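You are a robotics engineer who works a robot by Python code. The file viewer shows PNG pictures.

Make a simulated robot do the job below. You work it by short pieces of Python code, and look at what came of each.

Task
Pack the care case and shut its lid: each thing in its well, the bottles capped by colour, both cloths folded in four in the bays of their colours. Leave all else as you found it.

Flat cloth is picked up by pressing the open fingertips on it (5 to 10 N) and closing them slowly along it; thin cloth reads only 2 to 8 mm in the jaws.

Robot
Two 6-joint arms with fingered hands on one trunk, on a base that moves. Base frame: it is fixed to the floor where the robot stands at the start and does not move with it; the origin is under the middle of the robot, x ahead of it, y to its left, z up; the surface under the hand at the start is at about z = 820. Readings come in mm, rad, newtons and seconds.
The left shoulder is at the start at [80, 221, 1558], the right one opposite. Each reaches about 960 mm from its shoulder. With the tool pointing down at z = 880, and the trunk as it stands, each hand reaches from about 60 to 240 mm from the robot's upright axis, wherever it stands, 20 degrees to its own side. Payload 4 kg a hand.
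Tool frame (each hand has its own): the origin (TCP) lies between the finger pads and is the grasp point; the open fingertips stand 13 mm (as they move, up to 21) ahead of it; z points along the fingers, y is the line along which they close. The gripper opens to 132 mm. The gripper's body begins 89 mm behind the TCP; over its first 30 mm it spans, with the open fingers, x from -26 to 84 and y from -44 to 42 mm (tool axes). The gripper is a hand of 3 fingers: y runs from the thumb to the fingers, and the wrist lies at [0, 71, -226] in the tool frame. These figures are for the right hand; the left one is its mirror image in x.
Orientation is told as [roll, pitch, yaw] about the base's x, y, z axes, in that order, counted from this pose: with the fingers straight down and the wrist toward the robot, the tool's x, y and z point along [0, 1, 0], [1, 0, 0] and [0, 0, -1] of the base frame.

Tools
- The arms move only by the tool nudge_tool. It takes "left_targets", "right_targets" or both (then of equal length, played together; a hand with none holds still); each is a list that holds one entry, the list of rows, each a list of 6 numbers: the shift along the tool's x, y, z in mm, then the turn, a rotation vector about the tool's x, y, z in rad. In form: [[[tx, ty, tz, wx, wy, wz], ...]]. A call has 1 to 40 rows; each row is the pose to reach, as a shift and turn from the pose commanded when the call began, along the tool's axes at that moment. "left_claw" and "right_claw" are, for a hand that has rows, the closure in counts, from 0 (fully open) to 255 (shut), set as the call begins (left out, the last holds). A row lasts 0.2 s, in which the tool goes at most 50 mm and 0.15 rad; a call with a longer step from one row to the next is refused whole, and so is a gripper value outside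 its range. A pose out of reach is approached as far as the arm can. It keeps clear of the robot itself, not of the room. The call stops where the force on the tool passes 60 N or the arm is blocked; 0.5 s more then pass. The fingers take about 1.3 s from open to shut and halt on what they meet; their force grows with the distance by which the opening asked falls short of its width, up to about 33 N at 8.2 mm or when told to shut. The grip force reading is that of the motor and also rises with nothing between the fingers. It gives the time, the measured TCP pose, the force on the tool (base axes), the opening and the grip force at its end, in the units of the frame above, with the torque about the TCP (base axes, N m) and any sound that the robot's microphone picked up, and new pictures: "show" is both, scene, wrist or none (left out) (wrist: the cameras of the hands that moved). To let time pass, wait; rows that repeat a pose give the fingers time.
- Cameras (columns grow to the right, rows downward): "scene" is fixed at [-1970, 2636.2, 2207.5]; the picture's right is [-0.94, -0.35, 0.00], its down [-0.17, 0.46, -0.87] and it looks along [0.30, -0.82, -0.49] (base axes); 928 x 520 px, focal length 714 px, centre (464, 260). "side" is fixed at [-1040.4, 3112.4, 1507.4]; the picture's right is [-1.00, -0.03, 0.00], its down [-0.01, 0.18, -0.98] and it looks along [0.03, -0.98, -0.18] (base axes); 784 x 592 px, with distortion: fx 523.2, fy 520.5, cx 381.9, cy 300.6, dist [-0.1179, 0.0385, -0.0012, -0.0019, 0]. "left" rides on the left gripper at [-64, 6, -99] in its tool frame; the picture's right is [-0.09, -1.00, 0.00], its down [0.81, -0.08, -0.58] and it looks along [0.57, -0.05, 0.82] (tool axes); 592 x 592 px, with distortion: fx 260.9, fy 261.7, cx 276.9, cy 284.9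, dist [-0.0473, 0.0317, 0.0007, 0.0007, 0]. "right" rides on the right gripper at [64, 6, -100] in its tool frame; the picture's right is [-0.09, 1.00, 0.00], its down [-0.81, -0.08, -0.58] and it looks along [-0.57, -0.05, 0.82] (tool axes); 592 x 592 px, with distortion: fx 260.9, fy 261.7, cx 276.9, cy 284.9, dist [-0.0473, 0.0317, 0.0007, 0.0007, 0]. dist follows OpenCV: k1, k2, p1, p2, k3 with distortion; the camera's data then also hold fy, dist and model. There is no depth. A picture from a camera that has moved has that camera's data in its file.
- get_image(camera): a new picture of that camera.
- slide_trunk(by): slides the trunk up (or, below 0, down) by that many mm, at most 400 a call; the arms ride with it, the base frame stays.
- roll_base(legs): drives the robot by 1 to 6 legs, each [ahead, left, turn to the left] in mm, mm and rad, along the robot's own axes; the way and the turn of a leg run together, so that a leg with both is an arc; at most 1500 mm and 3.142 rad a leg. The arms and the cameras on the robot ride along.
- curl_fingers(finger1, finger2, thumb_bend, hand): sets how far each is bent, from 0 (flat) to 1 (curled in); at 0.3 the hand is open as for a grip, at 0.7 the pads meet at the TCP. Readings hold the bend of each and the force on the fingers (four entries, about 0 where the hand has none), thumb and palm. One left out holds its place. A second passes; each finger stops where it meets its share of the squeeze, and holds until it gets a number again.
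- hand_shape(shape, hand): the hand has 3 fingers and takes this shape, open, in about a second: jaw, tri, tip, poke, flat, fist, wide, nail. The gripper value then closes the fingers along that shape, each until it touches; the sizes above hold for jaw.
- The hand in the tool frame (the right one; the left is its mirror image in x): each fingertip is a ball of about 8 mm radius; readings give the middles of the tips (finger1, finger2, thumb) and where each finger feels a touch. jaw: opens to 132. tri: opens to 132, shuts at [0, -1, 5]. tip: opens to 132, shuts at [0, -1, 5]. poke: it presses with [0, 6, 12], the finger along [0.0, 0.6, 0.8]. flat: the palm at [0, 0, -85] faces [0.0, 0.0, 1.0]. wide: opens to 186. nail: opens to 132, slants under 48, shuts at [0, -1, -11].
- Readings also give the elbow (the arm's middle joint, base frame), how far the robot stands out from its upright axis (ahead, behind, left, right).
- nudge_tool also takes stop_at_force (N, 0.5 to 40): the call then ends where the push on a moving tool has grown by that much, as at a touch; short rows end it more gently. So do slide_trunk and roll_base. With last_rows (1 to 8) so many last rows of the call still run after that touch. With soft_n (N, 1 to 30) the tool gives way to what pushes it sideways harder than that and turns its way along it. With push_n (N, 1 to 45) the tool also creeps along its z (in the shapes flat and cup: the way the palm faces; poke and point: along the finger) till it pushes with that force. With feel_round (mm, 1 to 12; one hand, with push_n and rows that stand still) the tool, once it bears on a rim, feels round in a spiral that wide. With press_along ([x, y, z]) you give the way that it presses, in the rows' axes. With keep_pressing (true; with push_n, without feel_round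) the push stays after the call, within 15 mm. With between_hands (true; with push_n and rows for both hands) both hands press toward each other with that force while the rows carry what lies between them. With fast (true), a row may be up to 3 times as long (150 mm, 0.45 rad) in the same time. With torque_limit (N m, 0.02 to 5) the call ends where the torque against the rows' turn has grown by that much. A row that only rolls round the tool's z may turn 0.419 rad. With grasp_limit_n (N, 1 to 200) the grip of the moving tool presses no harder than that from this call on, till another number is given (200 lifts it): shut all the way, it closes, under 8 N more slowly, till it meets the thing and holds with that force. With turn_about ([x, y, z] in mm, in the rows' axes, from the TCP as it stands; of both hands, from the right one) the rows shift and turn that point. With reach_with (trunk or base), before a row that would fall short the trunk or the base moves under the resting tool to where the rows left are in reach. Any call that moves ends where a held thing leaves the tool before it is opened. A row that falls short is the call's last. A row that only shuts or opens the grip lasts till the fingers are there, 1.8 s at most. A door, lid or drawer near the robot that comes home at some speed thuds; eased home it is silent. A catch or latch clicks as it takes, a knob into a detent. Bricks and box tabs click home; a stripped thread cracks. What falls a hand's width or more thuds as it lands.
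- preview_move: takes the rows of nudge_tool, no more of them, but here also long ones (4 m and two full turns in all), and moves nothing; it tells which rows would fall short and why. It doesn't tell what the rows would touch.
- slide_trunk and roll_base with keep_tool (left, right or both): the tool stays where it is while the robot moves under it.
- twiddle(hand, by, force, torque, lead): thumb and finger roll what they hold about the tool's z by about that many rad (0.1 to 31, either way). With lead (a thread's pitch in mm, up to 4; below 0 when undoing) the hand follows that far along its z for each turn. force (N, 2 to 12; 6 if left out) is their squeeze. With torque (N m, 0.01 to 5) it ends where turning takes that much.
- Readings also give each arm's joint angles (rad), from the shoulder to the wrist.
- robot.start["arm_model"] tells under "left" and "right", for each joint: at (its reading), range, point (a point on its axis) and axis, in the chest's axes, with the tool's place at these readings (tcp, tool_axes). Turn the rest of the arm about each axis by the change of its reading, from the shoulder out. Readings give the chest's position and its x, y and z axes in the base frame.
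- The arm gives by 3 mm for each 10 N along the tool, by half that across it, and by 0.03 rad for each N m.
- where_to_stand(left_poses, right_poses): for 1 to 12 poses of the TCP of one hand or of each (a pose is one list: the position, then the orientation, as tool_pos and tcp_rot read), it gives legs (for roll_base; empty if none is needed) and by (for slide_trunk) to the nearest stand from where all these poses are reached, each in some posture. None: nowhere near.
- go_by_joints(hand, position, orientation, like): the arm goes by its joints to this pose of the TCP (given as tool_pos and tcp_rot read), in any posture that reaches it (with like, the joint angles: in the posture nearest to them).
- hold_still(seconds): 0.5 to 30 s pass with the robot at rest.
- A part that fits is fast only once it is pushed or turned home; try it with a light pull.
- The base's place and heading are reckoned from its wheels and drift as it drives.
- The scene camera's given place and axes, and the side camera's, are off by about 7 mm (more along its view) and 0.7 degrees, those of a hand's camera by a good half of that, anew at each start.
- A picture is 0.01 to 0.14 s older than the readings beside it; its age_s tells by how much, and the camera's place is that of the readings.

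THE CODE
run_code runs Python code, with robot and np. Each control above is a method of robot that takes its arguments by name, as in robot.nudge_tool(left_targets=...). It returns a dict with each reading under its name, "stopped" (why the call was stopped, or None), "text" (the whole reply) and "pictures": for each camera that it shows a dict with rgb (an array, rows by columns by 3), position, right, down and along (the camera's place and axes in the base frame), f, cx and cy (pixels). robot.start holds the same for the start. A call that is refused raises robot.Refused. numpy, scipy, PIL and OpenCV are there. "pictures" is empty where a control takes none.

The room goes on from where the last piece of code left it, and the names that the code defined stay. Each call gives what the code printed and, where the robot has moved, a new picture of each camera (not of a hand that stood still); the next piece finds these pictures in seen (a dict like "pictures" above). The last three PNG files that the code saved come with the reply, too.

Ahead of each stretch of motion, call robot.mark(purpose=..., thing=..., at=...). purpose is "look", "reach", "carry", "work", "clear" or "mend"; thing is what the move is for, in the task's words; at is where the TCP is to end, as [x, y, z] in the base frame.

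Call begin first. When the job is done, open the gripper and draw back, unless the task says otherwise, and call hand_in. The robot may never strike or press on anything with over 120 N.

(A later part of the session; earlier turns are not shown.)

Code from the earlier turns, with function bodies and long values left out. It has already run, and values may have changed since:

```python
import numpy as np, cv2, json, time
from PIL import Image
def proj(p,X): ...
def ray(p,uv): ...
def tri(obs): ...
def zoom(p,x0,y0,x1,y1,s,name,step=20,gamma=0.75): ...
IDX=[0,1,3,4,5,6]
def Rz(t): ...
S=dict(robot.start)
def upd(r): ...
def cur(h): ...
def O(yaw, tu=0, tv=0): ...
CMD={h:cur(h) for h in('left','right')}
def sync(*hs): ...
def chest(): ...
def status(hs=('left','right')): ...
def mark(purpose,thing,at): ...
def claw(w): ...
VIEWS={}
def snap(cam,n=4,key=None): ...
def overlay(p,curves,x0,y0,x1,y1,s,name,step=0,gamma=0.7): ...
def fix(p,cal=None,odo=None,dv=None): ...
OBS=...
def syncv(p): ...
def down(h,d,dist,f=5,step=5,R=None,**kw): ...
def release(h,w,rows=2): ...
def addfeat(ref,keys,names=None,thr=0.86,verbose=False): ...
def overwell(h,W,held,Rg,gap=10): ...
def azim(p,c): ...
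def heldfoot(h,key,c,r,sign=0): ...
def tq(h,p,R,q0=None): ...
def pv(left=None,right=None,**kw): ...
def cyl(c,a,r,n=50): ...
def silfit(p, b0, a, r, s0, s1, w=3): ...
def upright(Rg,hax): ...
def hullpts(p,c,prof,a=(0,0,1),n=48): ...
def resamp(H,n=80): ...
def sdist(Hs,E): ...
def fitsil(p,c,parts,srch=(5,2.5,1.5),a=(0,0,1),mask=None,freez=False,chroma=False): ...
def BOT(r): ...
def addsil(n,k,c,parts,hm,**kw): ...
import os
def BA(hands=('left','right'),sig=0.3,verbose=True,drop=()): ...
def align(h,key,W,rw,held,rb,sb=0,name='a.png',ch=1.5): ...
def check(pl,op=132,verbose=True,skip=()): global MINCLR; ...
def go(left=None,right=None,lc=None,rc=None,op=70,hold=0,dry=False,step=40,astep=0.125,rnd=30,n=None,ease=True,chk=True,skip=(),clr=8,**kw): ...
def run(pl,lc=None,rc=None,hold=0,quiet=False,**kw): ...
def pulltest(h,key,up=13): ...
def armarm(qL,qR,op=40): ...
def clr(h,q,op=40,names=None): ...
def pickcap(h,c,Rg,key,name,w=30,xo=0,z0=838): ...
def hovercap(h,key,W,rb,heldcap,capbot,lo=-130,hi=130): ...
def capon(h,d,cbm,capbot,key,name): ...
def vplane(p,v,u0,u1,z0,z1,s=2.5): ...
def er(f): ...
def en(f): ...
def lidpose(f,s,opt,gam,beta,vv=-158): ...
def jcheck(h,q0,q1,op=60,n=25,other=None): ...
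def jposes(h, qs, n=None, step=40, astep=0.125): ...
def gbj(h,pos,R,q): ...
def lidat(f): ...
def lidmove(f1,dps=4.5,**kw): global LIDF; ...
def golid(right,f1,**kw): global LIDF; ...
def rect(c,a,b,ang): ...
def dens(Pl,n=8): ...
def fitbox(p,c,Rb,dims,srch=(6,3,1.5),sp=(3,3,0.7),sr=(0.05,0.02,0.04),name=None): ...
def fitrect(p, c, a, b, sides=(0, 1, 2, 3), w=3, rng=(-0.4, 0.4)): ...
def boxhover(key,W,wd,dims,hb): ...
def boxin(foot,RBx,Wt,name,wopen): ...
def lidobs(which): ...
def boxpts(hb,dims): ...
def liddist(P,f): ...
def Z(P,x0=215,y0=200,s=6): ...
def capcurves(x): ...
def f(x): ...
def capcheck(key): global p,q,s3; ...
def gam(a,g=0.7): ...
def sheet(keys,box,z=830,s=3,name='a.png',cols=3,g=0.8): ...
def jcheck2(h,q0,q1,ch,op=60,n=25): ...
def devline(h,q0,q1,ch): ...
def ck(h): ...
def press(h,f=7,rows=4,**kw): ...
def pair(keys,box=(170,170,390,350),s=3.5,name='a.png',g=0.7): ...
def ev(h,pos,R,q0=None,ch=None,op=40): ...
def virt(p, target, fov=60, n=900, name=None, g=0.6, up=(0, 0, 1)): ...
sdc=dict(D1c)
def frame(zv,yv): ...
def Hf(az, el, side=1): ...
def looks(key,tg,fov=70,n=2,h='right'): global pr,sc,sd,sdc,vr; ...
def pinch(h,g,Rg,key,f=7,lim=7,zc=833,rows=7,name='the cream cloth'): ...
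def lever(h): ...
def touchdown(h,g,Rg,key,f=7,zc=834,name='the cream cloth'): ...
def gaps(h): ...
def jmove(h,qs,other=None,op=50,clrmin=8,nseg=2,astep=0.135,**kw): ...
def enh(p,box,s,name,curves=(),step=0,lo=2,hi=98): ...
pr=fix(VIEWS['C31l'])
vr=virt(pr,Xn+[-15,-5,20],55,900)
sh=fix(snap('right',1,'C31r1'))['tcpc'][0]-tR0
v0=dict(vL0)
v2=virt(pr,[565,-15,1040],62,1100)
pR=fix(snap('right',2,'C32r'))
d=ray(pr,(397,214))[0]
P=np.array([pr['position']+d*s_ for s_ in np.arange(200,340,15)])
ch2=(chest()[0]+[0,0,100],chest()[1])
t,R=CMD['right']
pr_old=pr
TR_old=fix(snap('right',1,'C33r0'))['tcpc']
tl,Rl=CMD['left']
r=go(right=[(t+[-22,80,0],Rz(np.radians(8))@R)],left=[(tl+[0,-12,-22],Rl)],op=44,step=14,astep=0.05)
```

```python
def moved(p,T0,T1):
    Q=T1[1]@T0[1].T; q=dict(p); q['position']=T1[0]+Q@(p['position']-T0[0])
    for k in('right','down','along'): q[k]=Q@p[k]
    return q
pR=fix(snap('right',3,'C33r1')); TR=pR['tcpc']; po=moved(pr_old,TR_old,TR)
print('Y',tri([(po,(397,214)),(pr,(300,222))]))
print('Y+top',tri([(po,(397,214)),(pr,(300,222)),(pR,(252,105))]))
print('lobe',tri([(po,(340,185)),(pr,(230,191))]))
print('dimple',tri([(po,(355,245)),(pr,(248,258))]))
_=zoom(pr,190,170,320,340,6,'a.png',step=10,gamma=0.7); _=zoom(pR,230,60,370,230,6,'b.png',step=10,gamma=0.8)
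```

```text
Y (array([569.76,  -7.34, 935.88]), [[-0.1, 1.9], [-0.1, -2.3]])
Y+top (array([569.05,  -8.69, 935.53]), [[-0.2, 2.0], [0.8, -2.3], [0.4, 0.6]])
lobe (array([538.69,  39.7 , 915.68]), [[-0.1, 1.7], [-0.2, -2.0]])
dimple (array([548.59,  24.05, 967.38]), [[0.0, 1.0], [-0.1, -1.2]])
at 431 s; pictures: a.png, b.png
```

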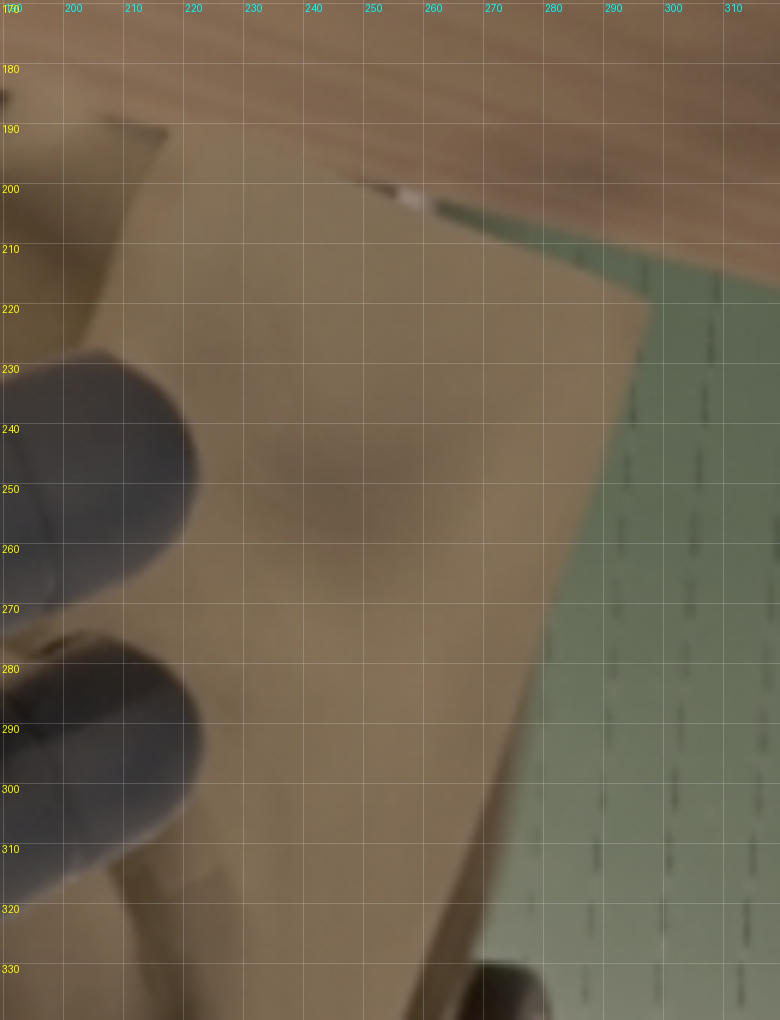

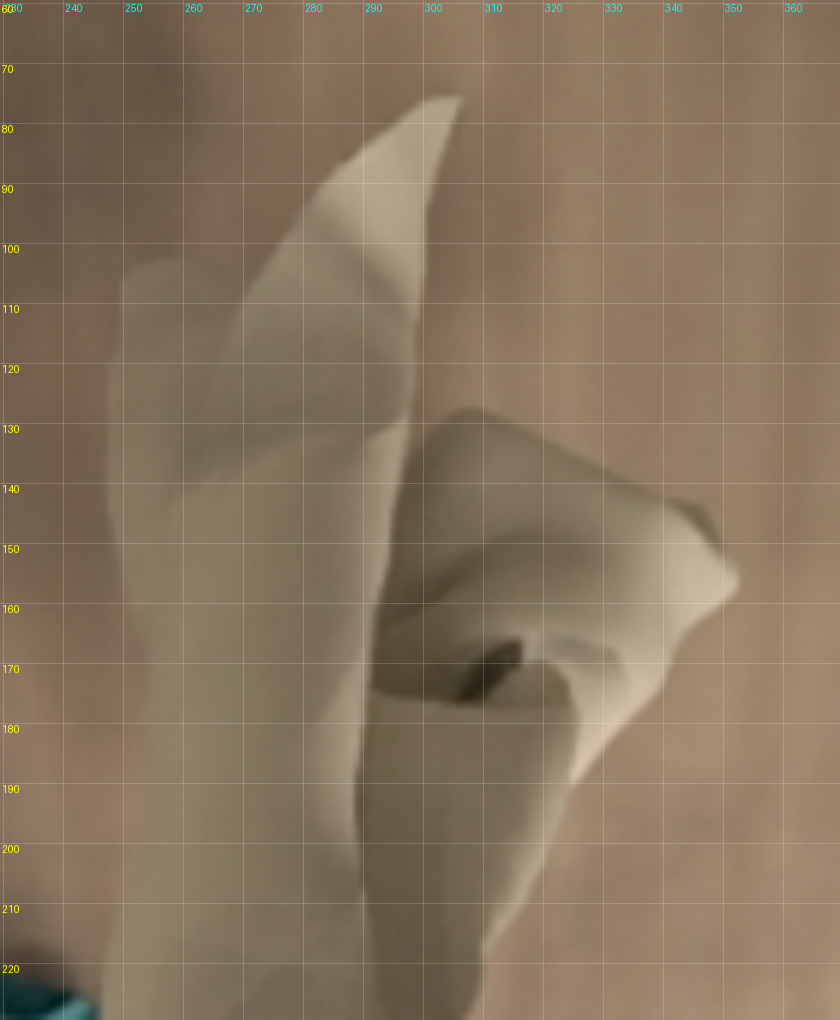

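```python
mark('reach','the cream cloth',[528,42,1095])
r=upd(robot.slide_trunk(by=100,keep_tool='right')); print(r['stopped']); sync(); status(); print(chest()[0],gaps('right'))
pr_old=pr
looks('C34',[525,40,1100],fov=50,h='left',n=3)
print(overlay(vr,[proj(vr,np.array([[519,35,1169],[519,35,1050]]))],0,0,900,900,1,'a.png',step=50,gamma=0.6).size)
```

```text
None
left pos [ 641.2   56.  1086.7] rpy [ 54.9  -0.2 118.2] F [ 0.2  0.3 -0.7] M [0.01 0.01 0.03] w 44.9 gf 0.0 dcmd [0. 0. 0.]
right pos [ 518.3   32.4 1180.7] rpy [ -5.4   7.2 178. ] F [-0.2 -0.7 -0.4] M [0.   0.   0.06] w 0.0 gf 7.4 dcmd [0. 0. 0.]
[  75.84  -19.8  1579.1 ] [ 7.4 11.3]
(900, 900)
at 433 s; pictures: scene, left, side, b.png, a.png
```

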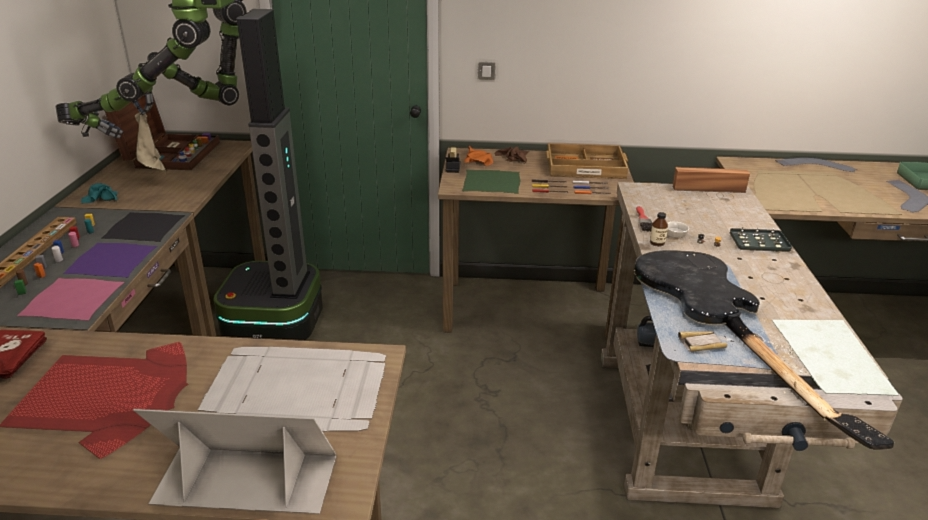

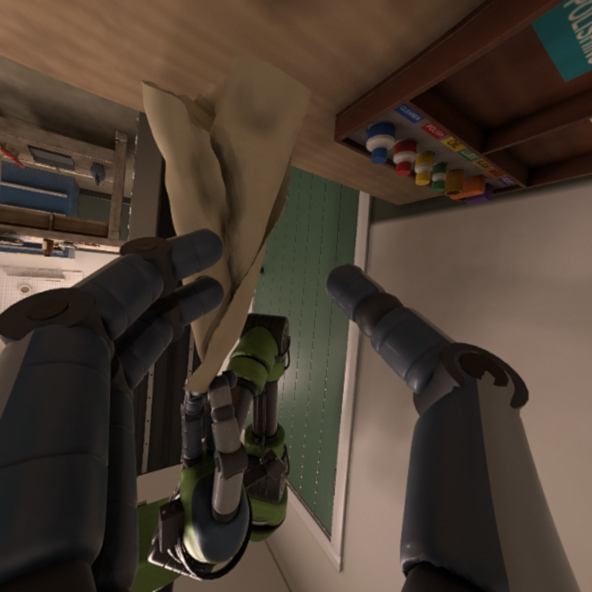

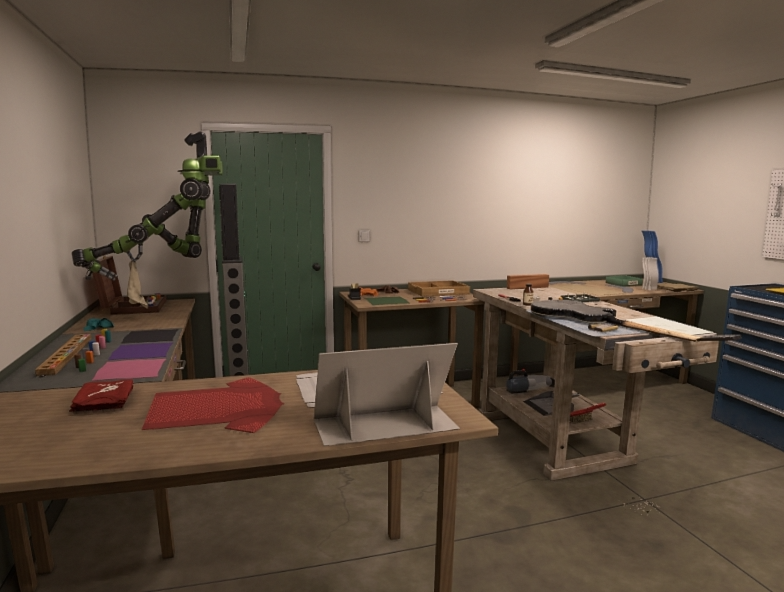

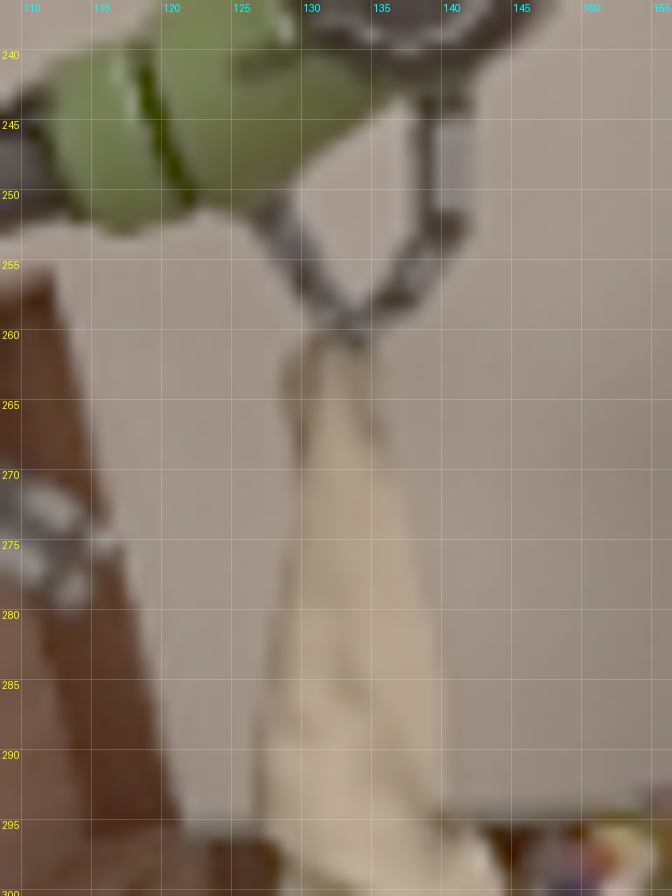

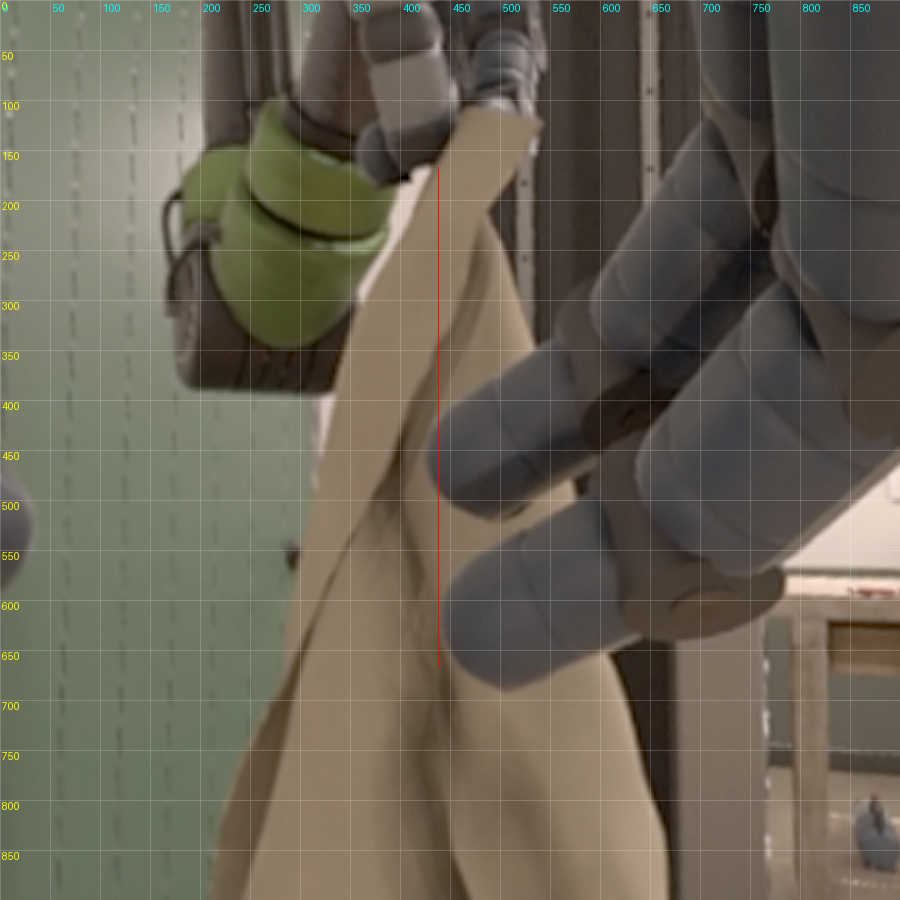

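```python
status()
```

```text
left pos [ 641.2   56.  1086.7] rpy [ 54.9  -0.2 118.2] F [ 0.2  0.3 -0.7] M [0.01 0.01 0.03] w 44.9 gf 0.0 dcmd [0. 0. 0.]
right pos [ 518.3   32.4 1180.7] rpy [ -5.4   7.2 178. ] F [-0.2 -0.7 -0.4] M [0.   0.   0.06] w 0.0 gf 7.4 dcmd [0. 0. 0.]
at 433 s; pictures: none, as the robot has not moved
```

```python
looks('c0',(523,38,1080),80,2,'left')
sc=snap('scene',2); Image.fromarray(sc['rgb'].astype(np.uint8)).save('c.png')
```

```text
at 433 s; pictures: a.png, b.png, c.png
```

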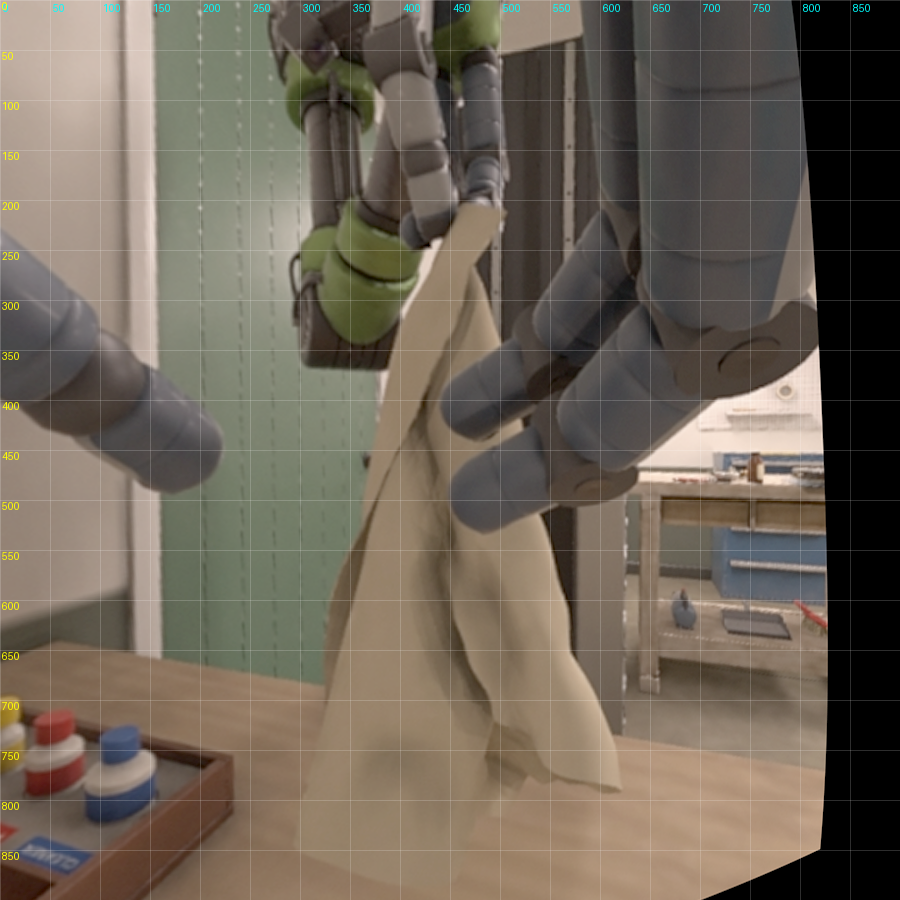

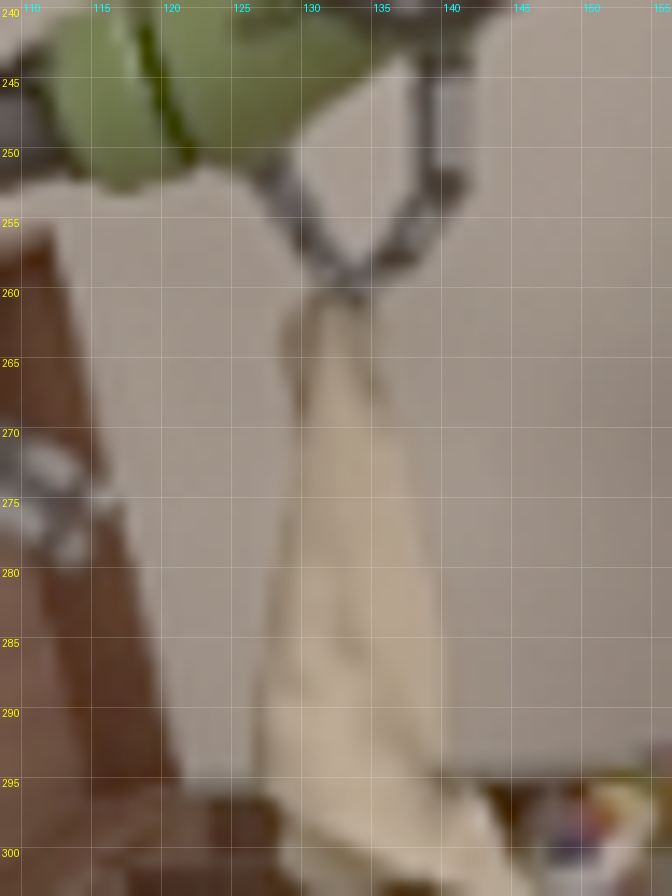

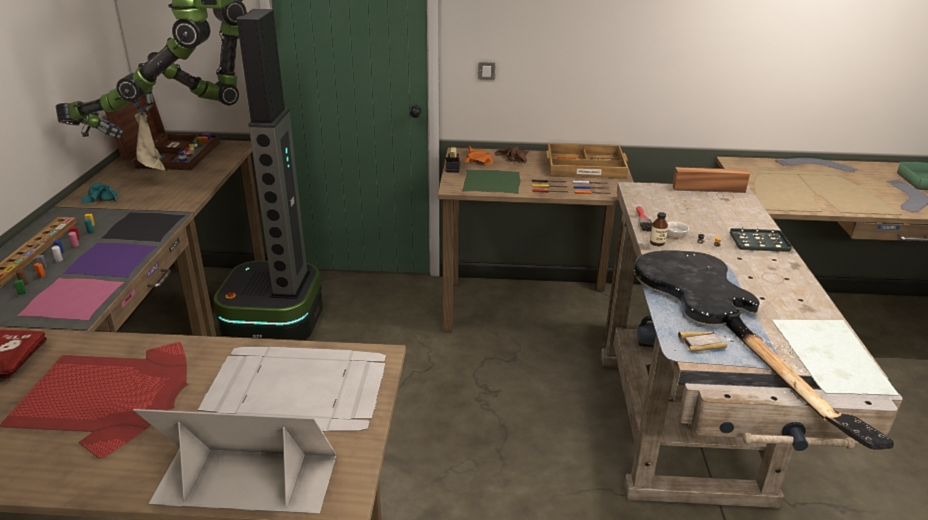

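```python
print(chest()[0], np.array(S['left_joint angles'])[IDX], np.array(S['right_joint angles'])[IDX])
for h in('left','right'):
    print(h,[j['range'] for j in robot.start['arm_model'][h]['joints']] if 'joints' in robot.start['arm_model'][h] else robot.start['arm_model'][h].keys())
print(OBS)
for pos in [(520,32,1181),(520,0,1260),(520,0,1320),(560,-40,1260),(480,0,1260)]:
  for yaw in (150,120,100,85,70):
    best=None
    for tu,tv in[(0,0),(20,0),(40,0),(20,20),(40,20),(0,20)]:
        q,e,m,c=ev('right',pos,O(yaw,tu,tv))
        if e<0.005 and m>0.1: best=(tu,tv,m,q[IDX].round(2)); break
    print(pos,yaw,best)
```

```text
[  75.84  -19.8  1579.1 ] [ 0.01  0.79  0.52  1.05 -1.7   2.36] [-0.78  0.11  2.14 -0.5  -1.56 -2.48]
left dict_keys(['at', 'range', 'point', 'axis', 'slides', 'tcp', 'tool_axes'])
right dict_keys(['at', 'range', 'point', 'axis', 'slides', 'tcp', 'tool_axes'])
{'bench': ([230, -605, 700], [880, 2000, 818.5]), 'backwall': ([873, -2000, 0], [2000, 2000, 3000]), 'rightwall': ([-2000, -2000, 0], [2000, -598, 3000]), 'case': ([430, -560, 818], [720, -154, 862]), 'lid1': ([715, -560, 860], [785, -154, 1000]), 'lid2': ([738, -560, 1000], [800, -154, 1080]), 'lid3': ([752, -560, 1080], [815, -154, 1152]), 'cloth2': ([620, 115, 818], [820, 280, 865]), 'bottles': ([460, -545, 850], [512, -175, 900])}
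(520, 32, 1181) 150 (20, 0, np.float64(0.32), array([-0.92,  0.12,  2.04, -0.97, -1.68, -2.  ]))
(520, 32, 1181) 120 (40, 0, np.float64(0.17), array([-1.04,  0.08,  1.97, -1.26, -1.84, -1.34]))
(520, 32, 1181) 100 (40, 20, np.float64(0.23), array([-0.9 , -0.03,  2.17, -0.86, -1.77, -1.05]))
(520, 32, 1181) 85 None
(520, 32, 1181) 70 None
(520, 0, 1260) 150 (20, 0, np.float64(0.21), array([-0.87,  0.19,  2.23, -0.97, -1.8 , -2.24]))
(520, 0, 1260) 120 (40, 0, np.float64(0.13), array([-0.99,  0.11,  2.18, -1.31, -1.87, -1.6 ]))
(520, 0, 1260) 100 None
(520, 0, 1260) 85 None
(520, 0, 1260) 70 None
(520, 0, 1320) 150 (20, 0, np.float64(0.11), array([-0.87,  0.33,  2.28, -1.02, -1.9 , -2.4 ]))
(520, 0, 1320) 120 None
(520, 0, 1320) 100 None
(520, 0, 1320) 85 None
(520, 0, 1320) 70 None
(560, -40, 1260) 150 (20, 0, np.float64(0.29), array([-0.71,  0.19,  2.23, -0.87, -1.72, -2.3 ]))
(560, -40, 1260) 120 (40, 0, np.float64(0.24), array([-0.84,  0.1 ,  2.2 , -1.22, -1.76, -1.64]))
(560, -40, 1260) 100 (40, 20, np.float64(0.19), array([-0.65,  0.04,  2.36, -0.78, -1.82, -1.38]))
(560, -40, 1260) 85 None
(560, -40, 1260) 70 None
(480, 0, 1260) 150 (20, 0, np.float64(0.15), array([-0.96,  0.14,  2.3 , -1.04, -1.86, -2.23]))
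(480, 0, 1260) 120 (40, 20, np.float64(0.11), array([-0.97, -0.1 ,  2.45, -1.  , -1.73, -1.47]))
(480, 0, 1260) 100 None
(480, 0, 1260) 85 None
(480, 0, 1260) 70 None
at 433 s; pictures: none, as the robot has not moved
```

```python
for z in (1130,1120,1110):
    print(z,proj(vr,(523,36,z))[0].round(),proj(sdc,(523,36,z))[0].round(1))
Rg=Hf(-152,25,-1); g=np.array([523,35,1118.])
pl=go(left=[(g-Rg[:,2]*55,Rg),(g,Rg)],op=65,dry=True,step=30)
```

```text
1130 [445. 330.] [133.1 267.9]
1120 [445. 354.] [133.3 269.6]
1110 [445. 378.] [133.4 271.3]
left 7 rows; ikerr 0.000 margin 0.11 dq 0.19 qend [-0.01  0.39  1.2   1.23 -1.88  2.76] {}
 arm-arm (33, 'fing', 'fing', 6)
at 433 s; pictures: scene, side
```

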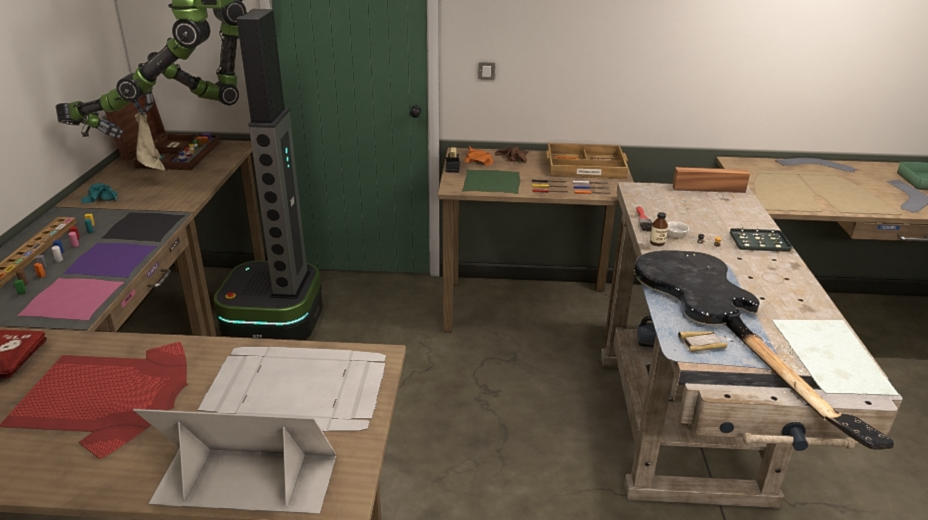

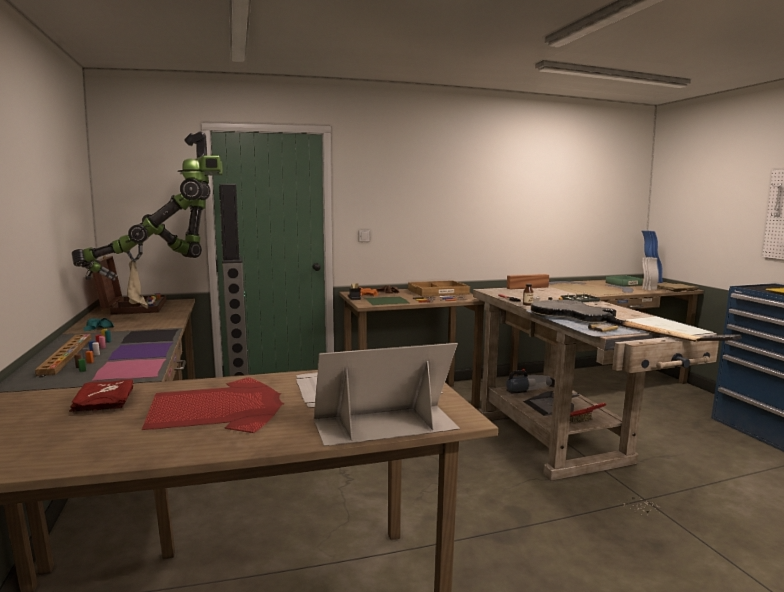

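```python
Rg=Hf(-154,30,-1); g=np.array([523,35,1118.])
mark('reach','the cream cloth',g)
r=go(left=[(g-Rg[:,2]*48,Rg)],op=68,lc=claw(68),step=30)
looks('c1',g,70,2,'left')
for z in (1130,1118,1106):
    print(z,proj(vr,(523,35,z))[0].round())
```

```text
left 6 rows; ikerr 0.000 margin 0.08 dq 0.19 qend [ 0.01  0.49  1.16  1.18 -1.92  2.72] {}
 arm-arm (32, 'fing', 'fing', 5)
left pos [ 561.1   51.  1142.4] rpy [ 59.9  -0.2 116.1] F [-0.1  0.3 -0.3] M [0.   0.01 0.  ] w 67.3 gf 0.1 dcmd [ 0.8 -2.2  0.4]
1130 [450. 398.]
1118 [450. 450.]
1106 [450. 501.]
at 435 s; pictures: scene, left, side, a.png, b.png
```

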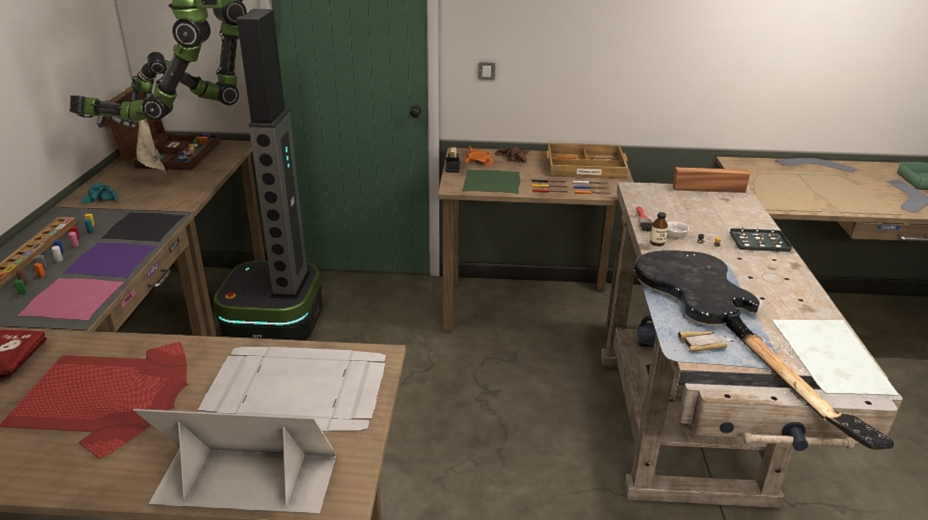

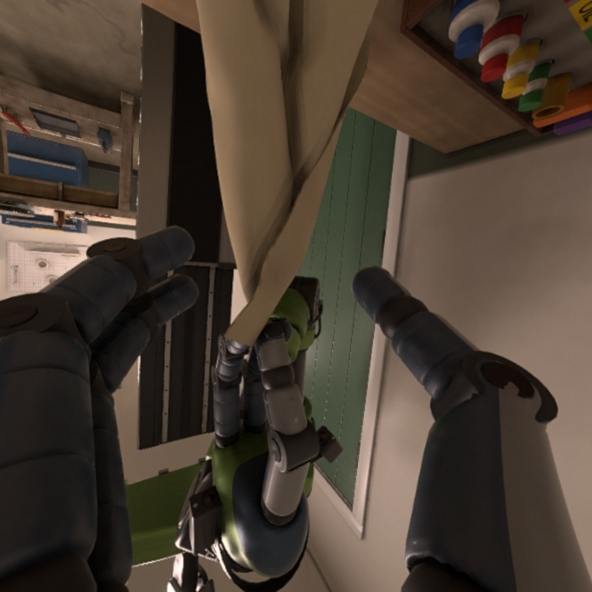

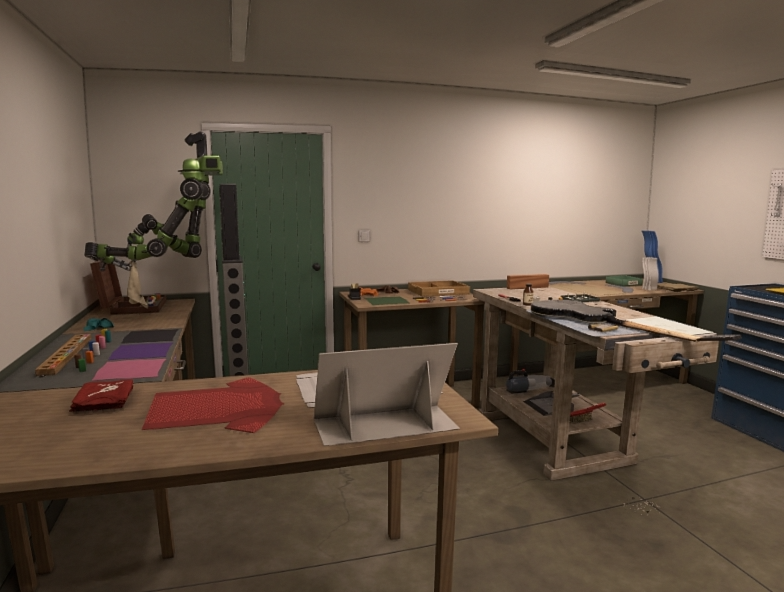

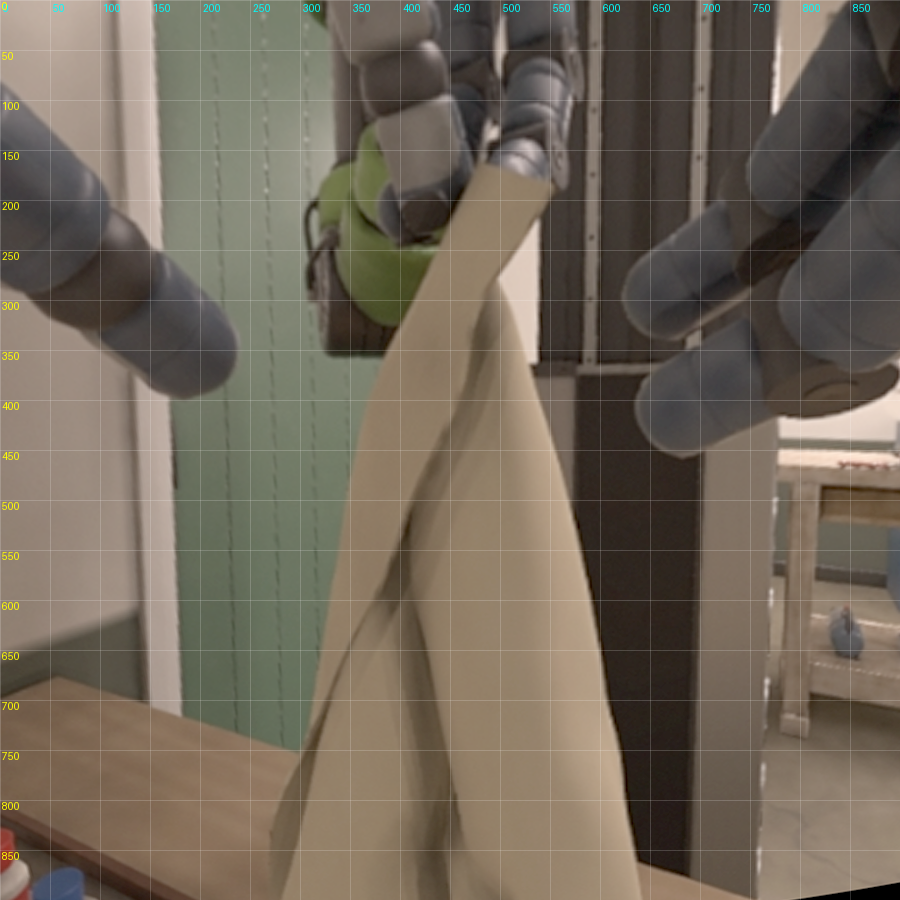

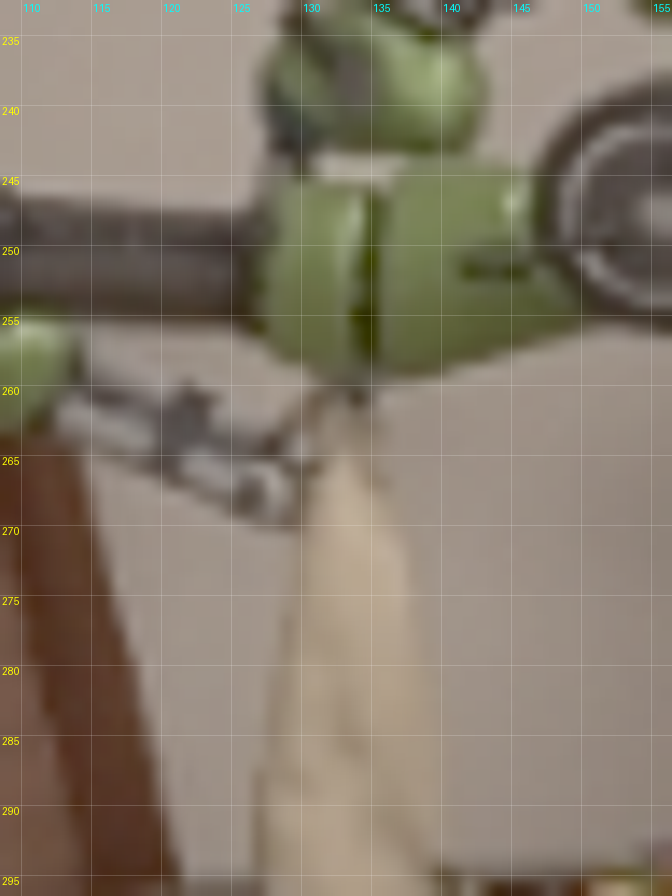

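```python
V0=VIEWS['c0v'];V1=VIEWS['c1v']
for a,b in[((457,207),(482,167)),((505,210),(548,185)),((470,268),(497,280)),((420,420),(400,585))]:
    print(tri([(V0,np.array(a)),(V1,np.array(b))]))
print(V0['position'],V1['position'])
snap('right',2,'c1r'); Image.fromarray(np.clip(255*(VIEWS['c1r']['rgb']/255.)**0.6,0,255).astype(np.uint8)).resize((1184,1184),Image.BICUBIC).save('a.png')
```

```text
(array([ 511.79,   37.57, 1184.36]), [[0.4, 0.6], [-0.7, -1.0]])
(array([ 546.97,   66.21, 1165.92]), [[-1.0, -1.0], [2.1, 2.0]])
(array([ 517.92,   44.73, 1156.27]), [[-0.8, -0.7], [1.6, 1.3]])
(array([ 543.58,   33.32, 1091.68]), [[1.2, 0.6], [-2.2, -1.1]])
[ 734.44  109.29 1085.54] [ 654.85  102.07 1131.32]
at 435 s; pictures: a.png
```

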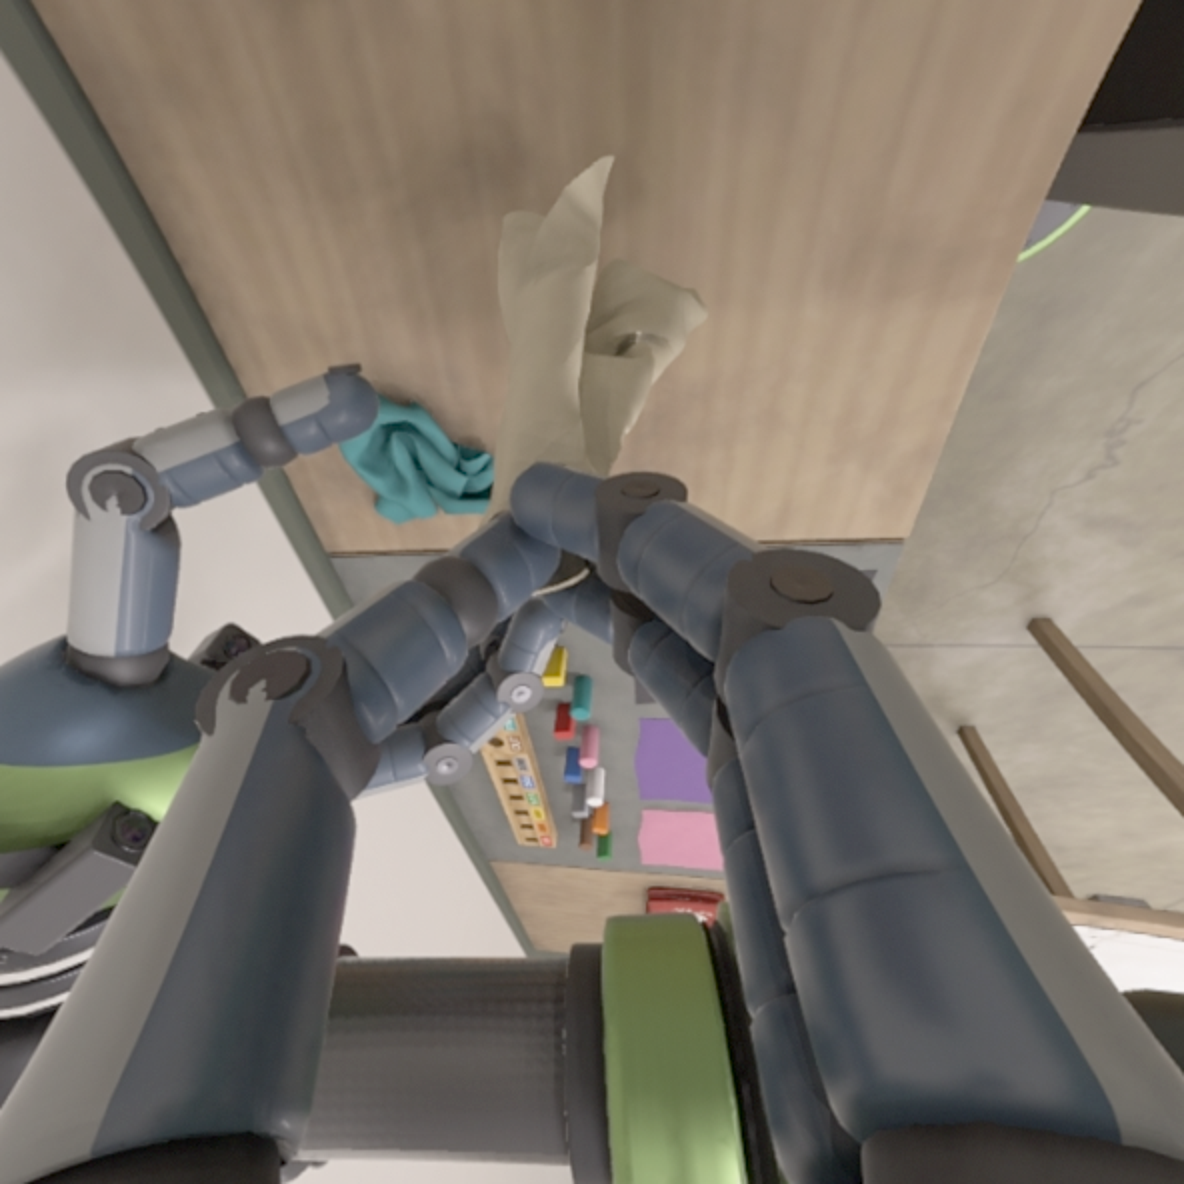

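```python
A=np.array([547,66,1166.])
print('side',proj(VIEWS['c0s'],A)[0], 'right',proj(fix(VIEWS['c1r']),A)[0]*2)
ims=[]
for k in('c0l','c1l'):
    v=virt(fix(VIEWS[k]),(532,45,1135),{'c0l':34,'c1l':52}[k],700,'t.png',g=0.7); VIEWS[k+'z']=v
    I=np.array(Image.open('t.png').convert('RGB')).astype(float)
    ims.append(np.clip((I-60)*1.7,0,255).astype(np.uint8))
Image.fromarray(np.hstack(ims)).save('a.png'); os.remove('t.png')
t,R=cur('right'); print((t+np.array(S['right_fingertips'])@R.T).round(1))
t,R=cur('left'); print((t+np.array(S['left_fingertips'])@R.T).round(1))
```

```text
side [127.34 262.49] right [470.17 614.86]
[[ 517.9   22.4 1176.3]
 [ 514.9   47.  1176.5]
 [ 525.6   34.1 1178.4]]
[[ 543.8   89.3 1128.7]
 [ 533.6   83.9 1150.7]
 [ 577.1   10.7 1140.6]]
at 435 s; pictures: a.png
```

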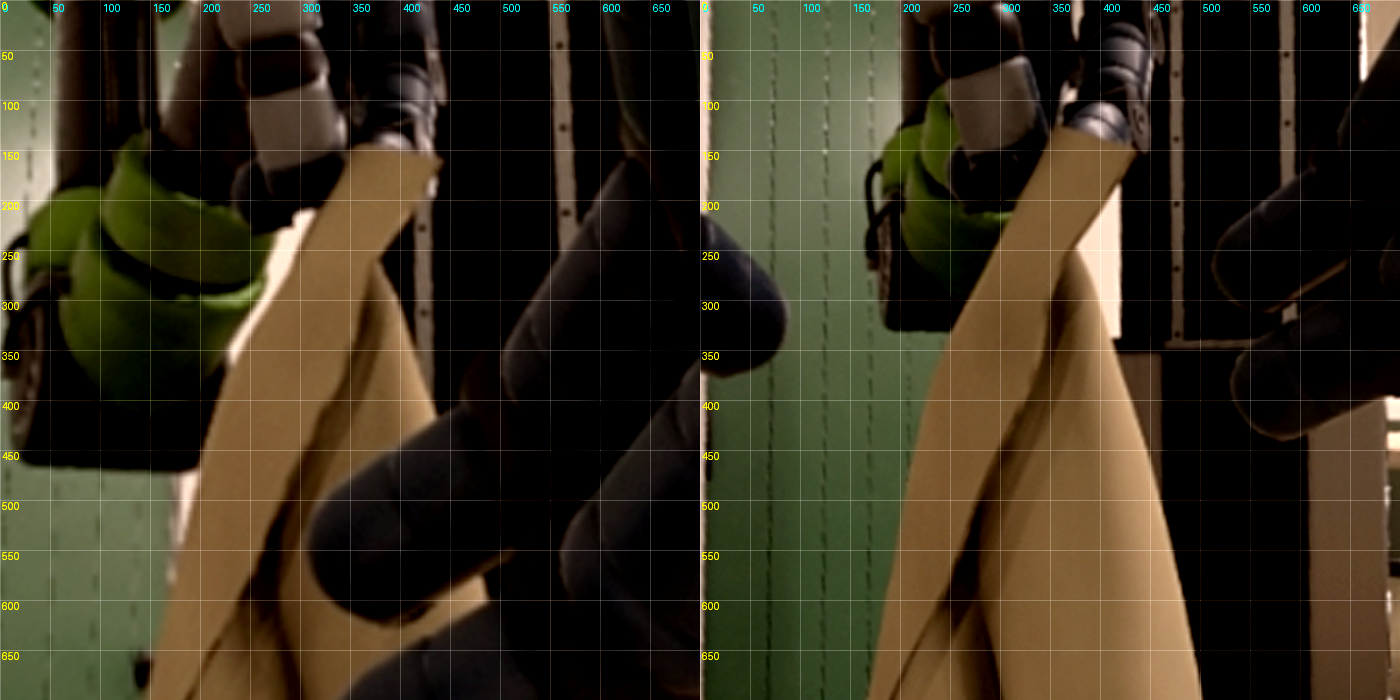

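```python
Z0=VIEWS['c0lz'];Z1=VIEWS['c1lz']
for a,b in[((441,158),(440,152)),((348,147),(357,127))]:
    print(tri([(Z0,np.array(a)),(Z1,np.array(b))]))
e0=np.array([(441,158),(408,205),(372,255),(352,345),(322,410),(298,470),(262,550),(232,615),(190,700)],float)
e1=np.array([(440,152),(408,200),(372,247),(348,335),(318,410),(290,470),(255,560),(222,625),(182,700)],float)
def dens(e,n=40): return np.vstack([np.linspace(a,b,n,endpoint=False) for a,b in zip(e[:-1],e[1:])])
d1=dens(e1)
for a in e0:
    best=min(((np.abs(np.array(tri([(Z0,a),(Z1,b)])[1])).sum(),i) for i,b in enumerate(d1)))
    print(a,d1[best[1]].round(),tri([(Z0,a),(Z1,d1[best[1]])])[0].round(1),round(best[0],1))
print(proj(VIEWS['c0s'],(520,34,1170))[0])
```

```text
(array([ 541.88,   65.83, 1167.39]), [[0.8, 0.7], [-1.0, -0.7]])
(array([ 518.77,   40.41, 1182.32]), [[0.3, 0.4], [-0.3, -0.4]])
[441. 158.] [440. 152.] [ 541.9   65.8 1167.4] 3.2
[408. 205.] [425. 175.] [ 493.3   46.7 1177.7] 0.0
[372. 255.] [371. 251.] [ 533.    49.7 1153.2] 0.4
[352. 345.] [330. 380.] [ 557.1   53.3 1129.7] 0.2
[322. 410.] [299. 450.] [ 557.7   48.3 1118.9] 0.0
[298. 470.] [269. 524.] [ 562.7   46.  1108.4] 0.0
[262. 550.] [194. 678.] [ 584.1   48.7 1094.6] 0.0
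[232. 615.] [188. 689.] [ 571.2   38.4 1086. ] 8.3
[190. 700.] [184. 696.] [ 548.7   20.8 1072.1] 15.0
[133.18 261.03]
at 435 s; pictures: none, as the robot has not moved
```

```python
Rg=Hf(-150,28,-1); g=np.array([534.5,44,1148.])
mark('reach','the cream cloth',g)
r=go(left=[(g,Rg)],op=46,lc=claw(46),step=14,clr=-2)
looks('c2',(533,45,1150),80,2,'left')
t,R=cur('left'); print((t+np.array(S['left_fingertips'])@R.T).round(1))
```

```text
left 5 rows; ikerr 0.000 margin 0.09 dq 0.04 qend [ 0.01  0.39  1.31  1.23 -1.89  2.83] {}
 arm-arm (17, 'fing', 'fing', 4)
left pos [ 535.4   43.3 1147.9] rpy [ 61.8   0.2 120. ] F [ 0.4 -0.   1. ] M [0.01 0.01 0.03] w 45.8 gf 0.1 dcmd [ 0.9 -0.7 -0.1]
[[ 520.9   70.2 1135.2]
 [ 510.5   64.8 1155.4]
 [ 548.    13.5 1146. ]]
at 437 s; pictures: scene, left, side, a.png, b.png
```

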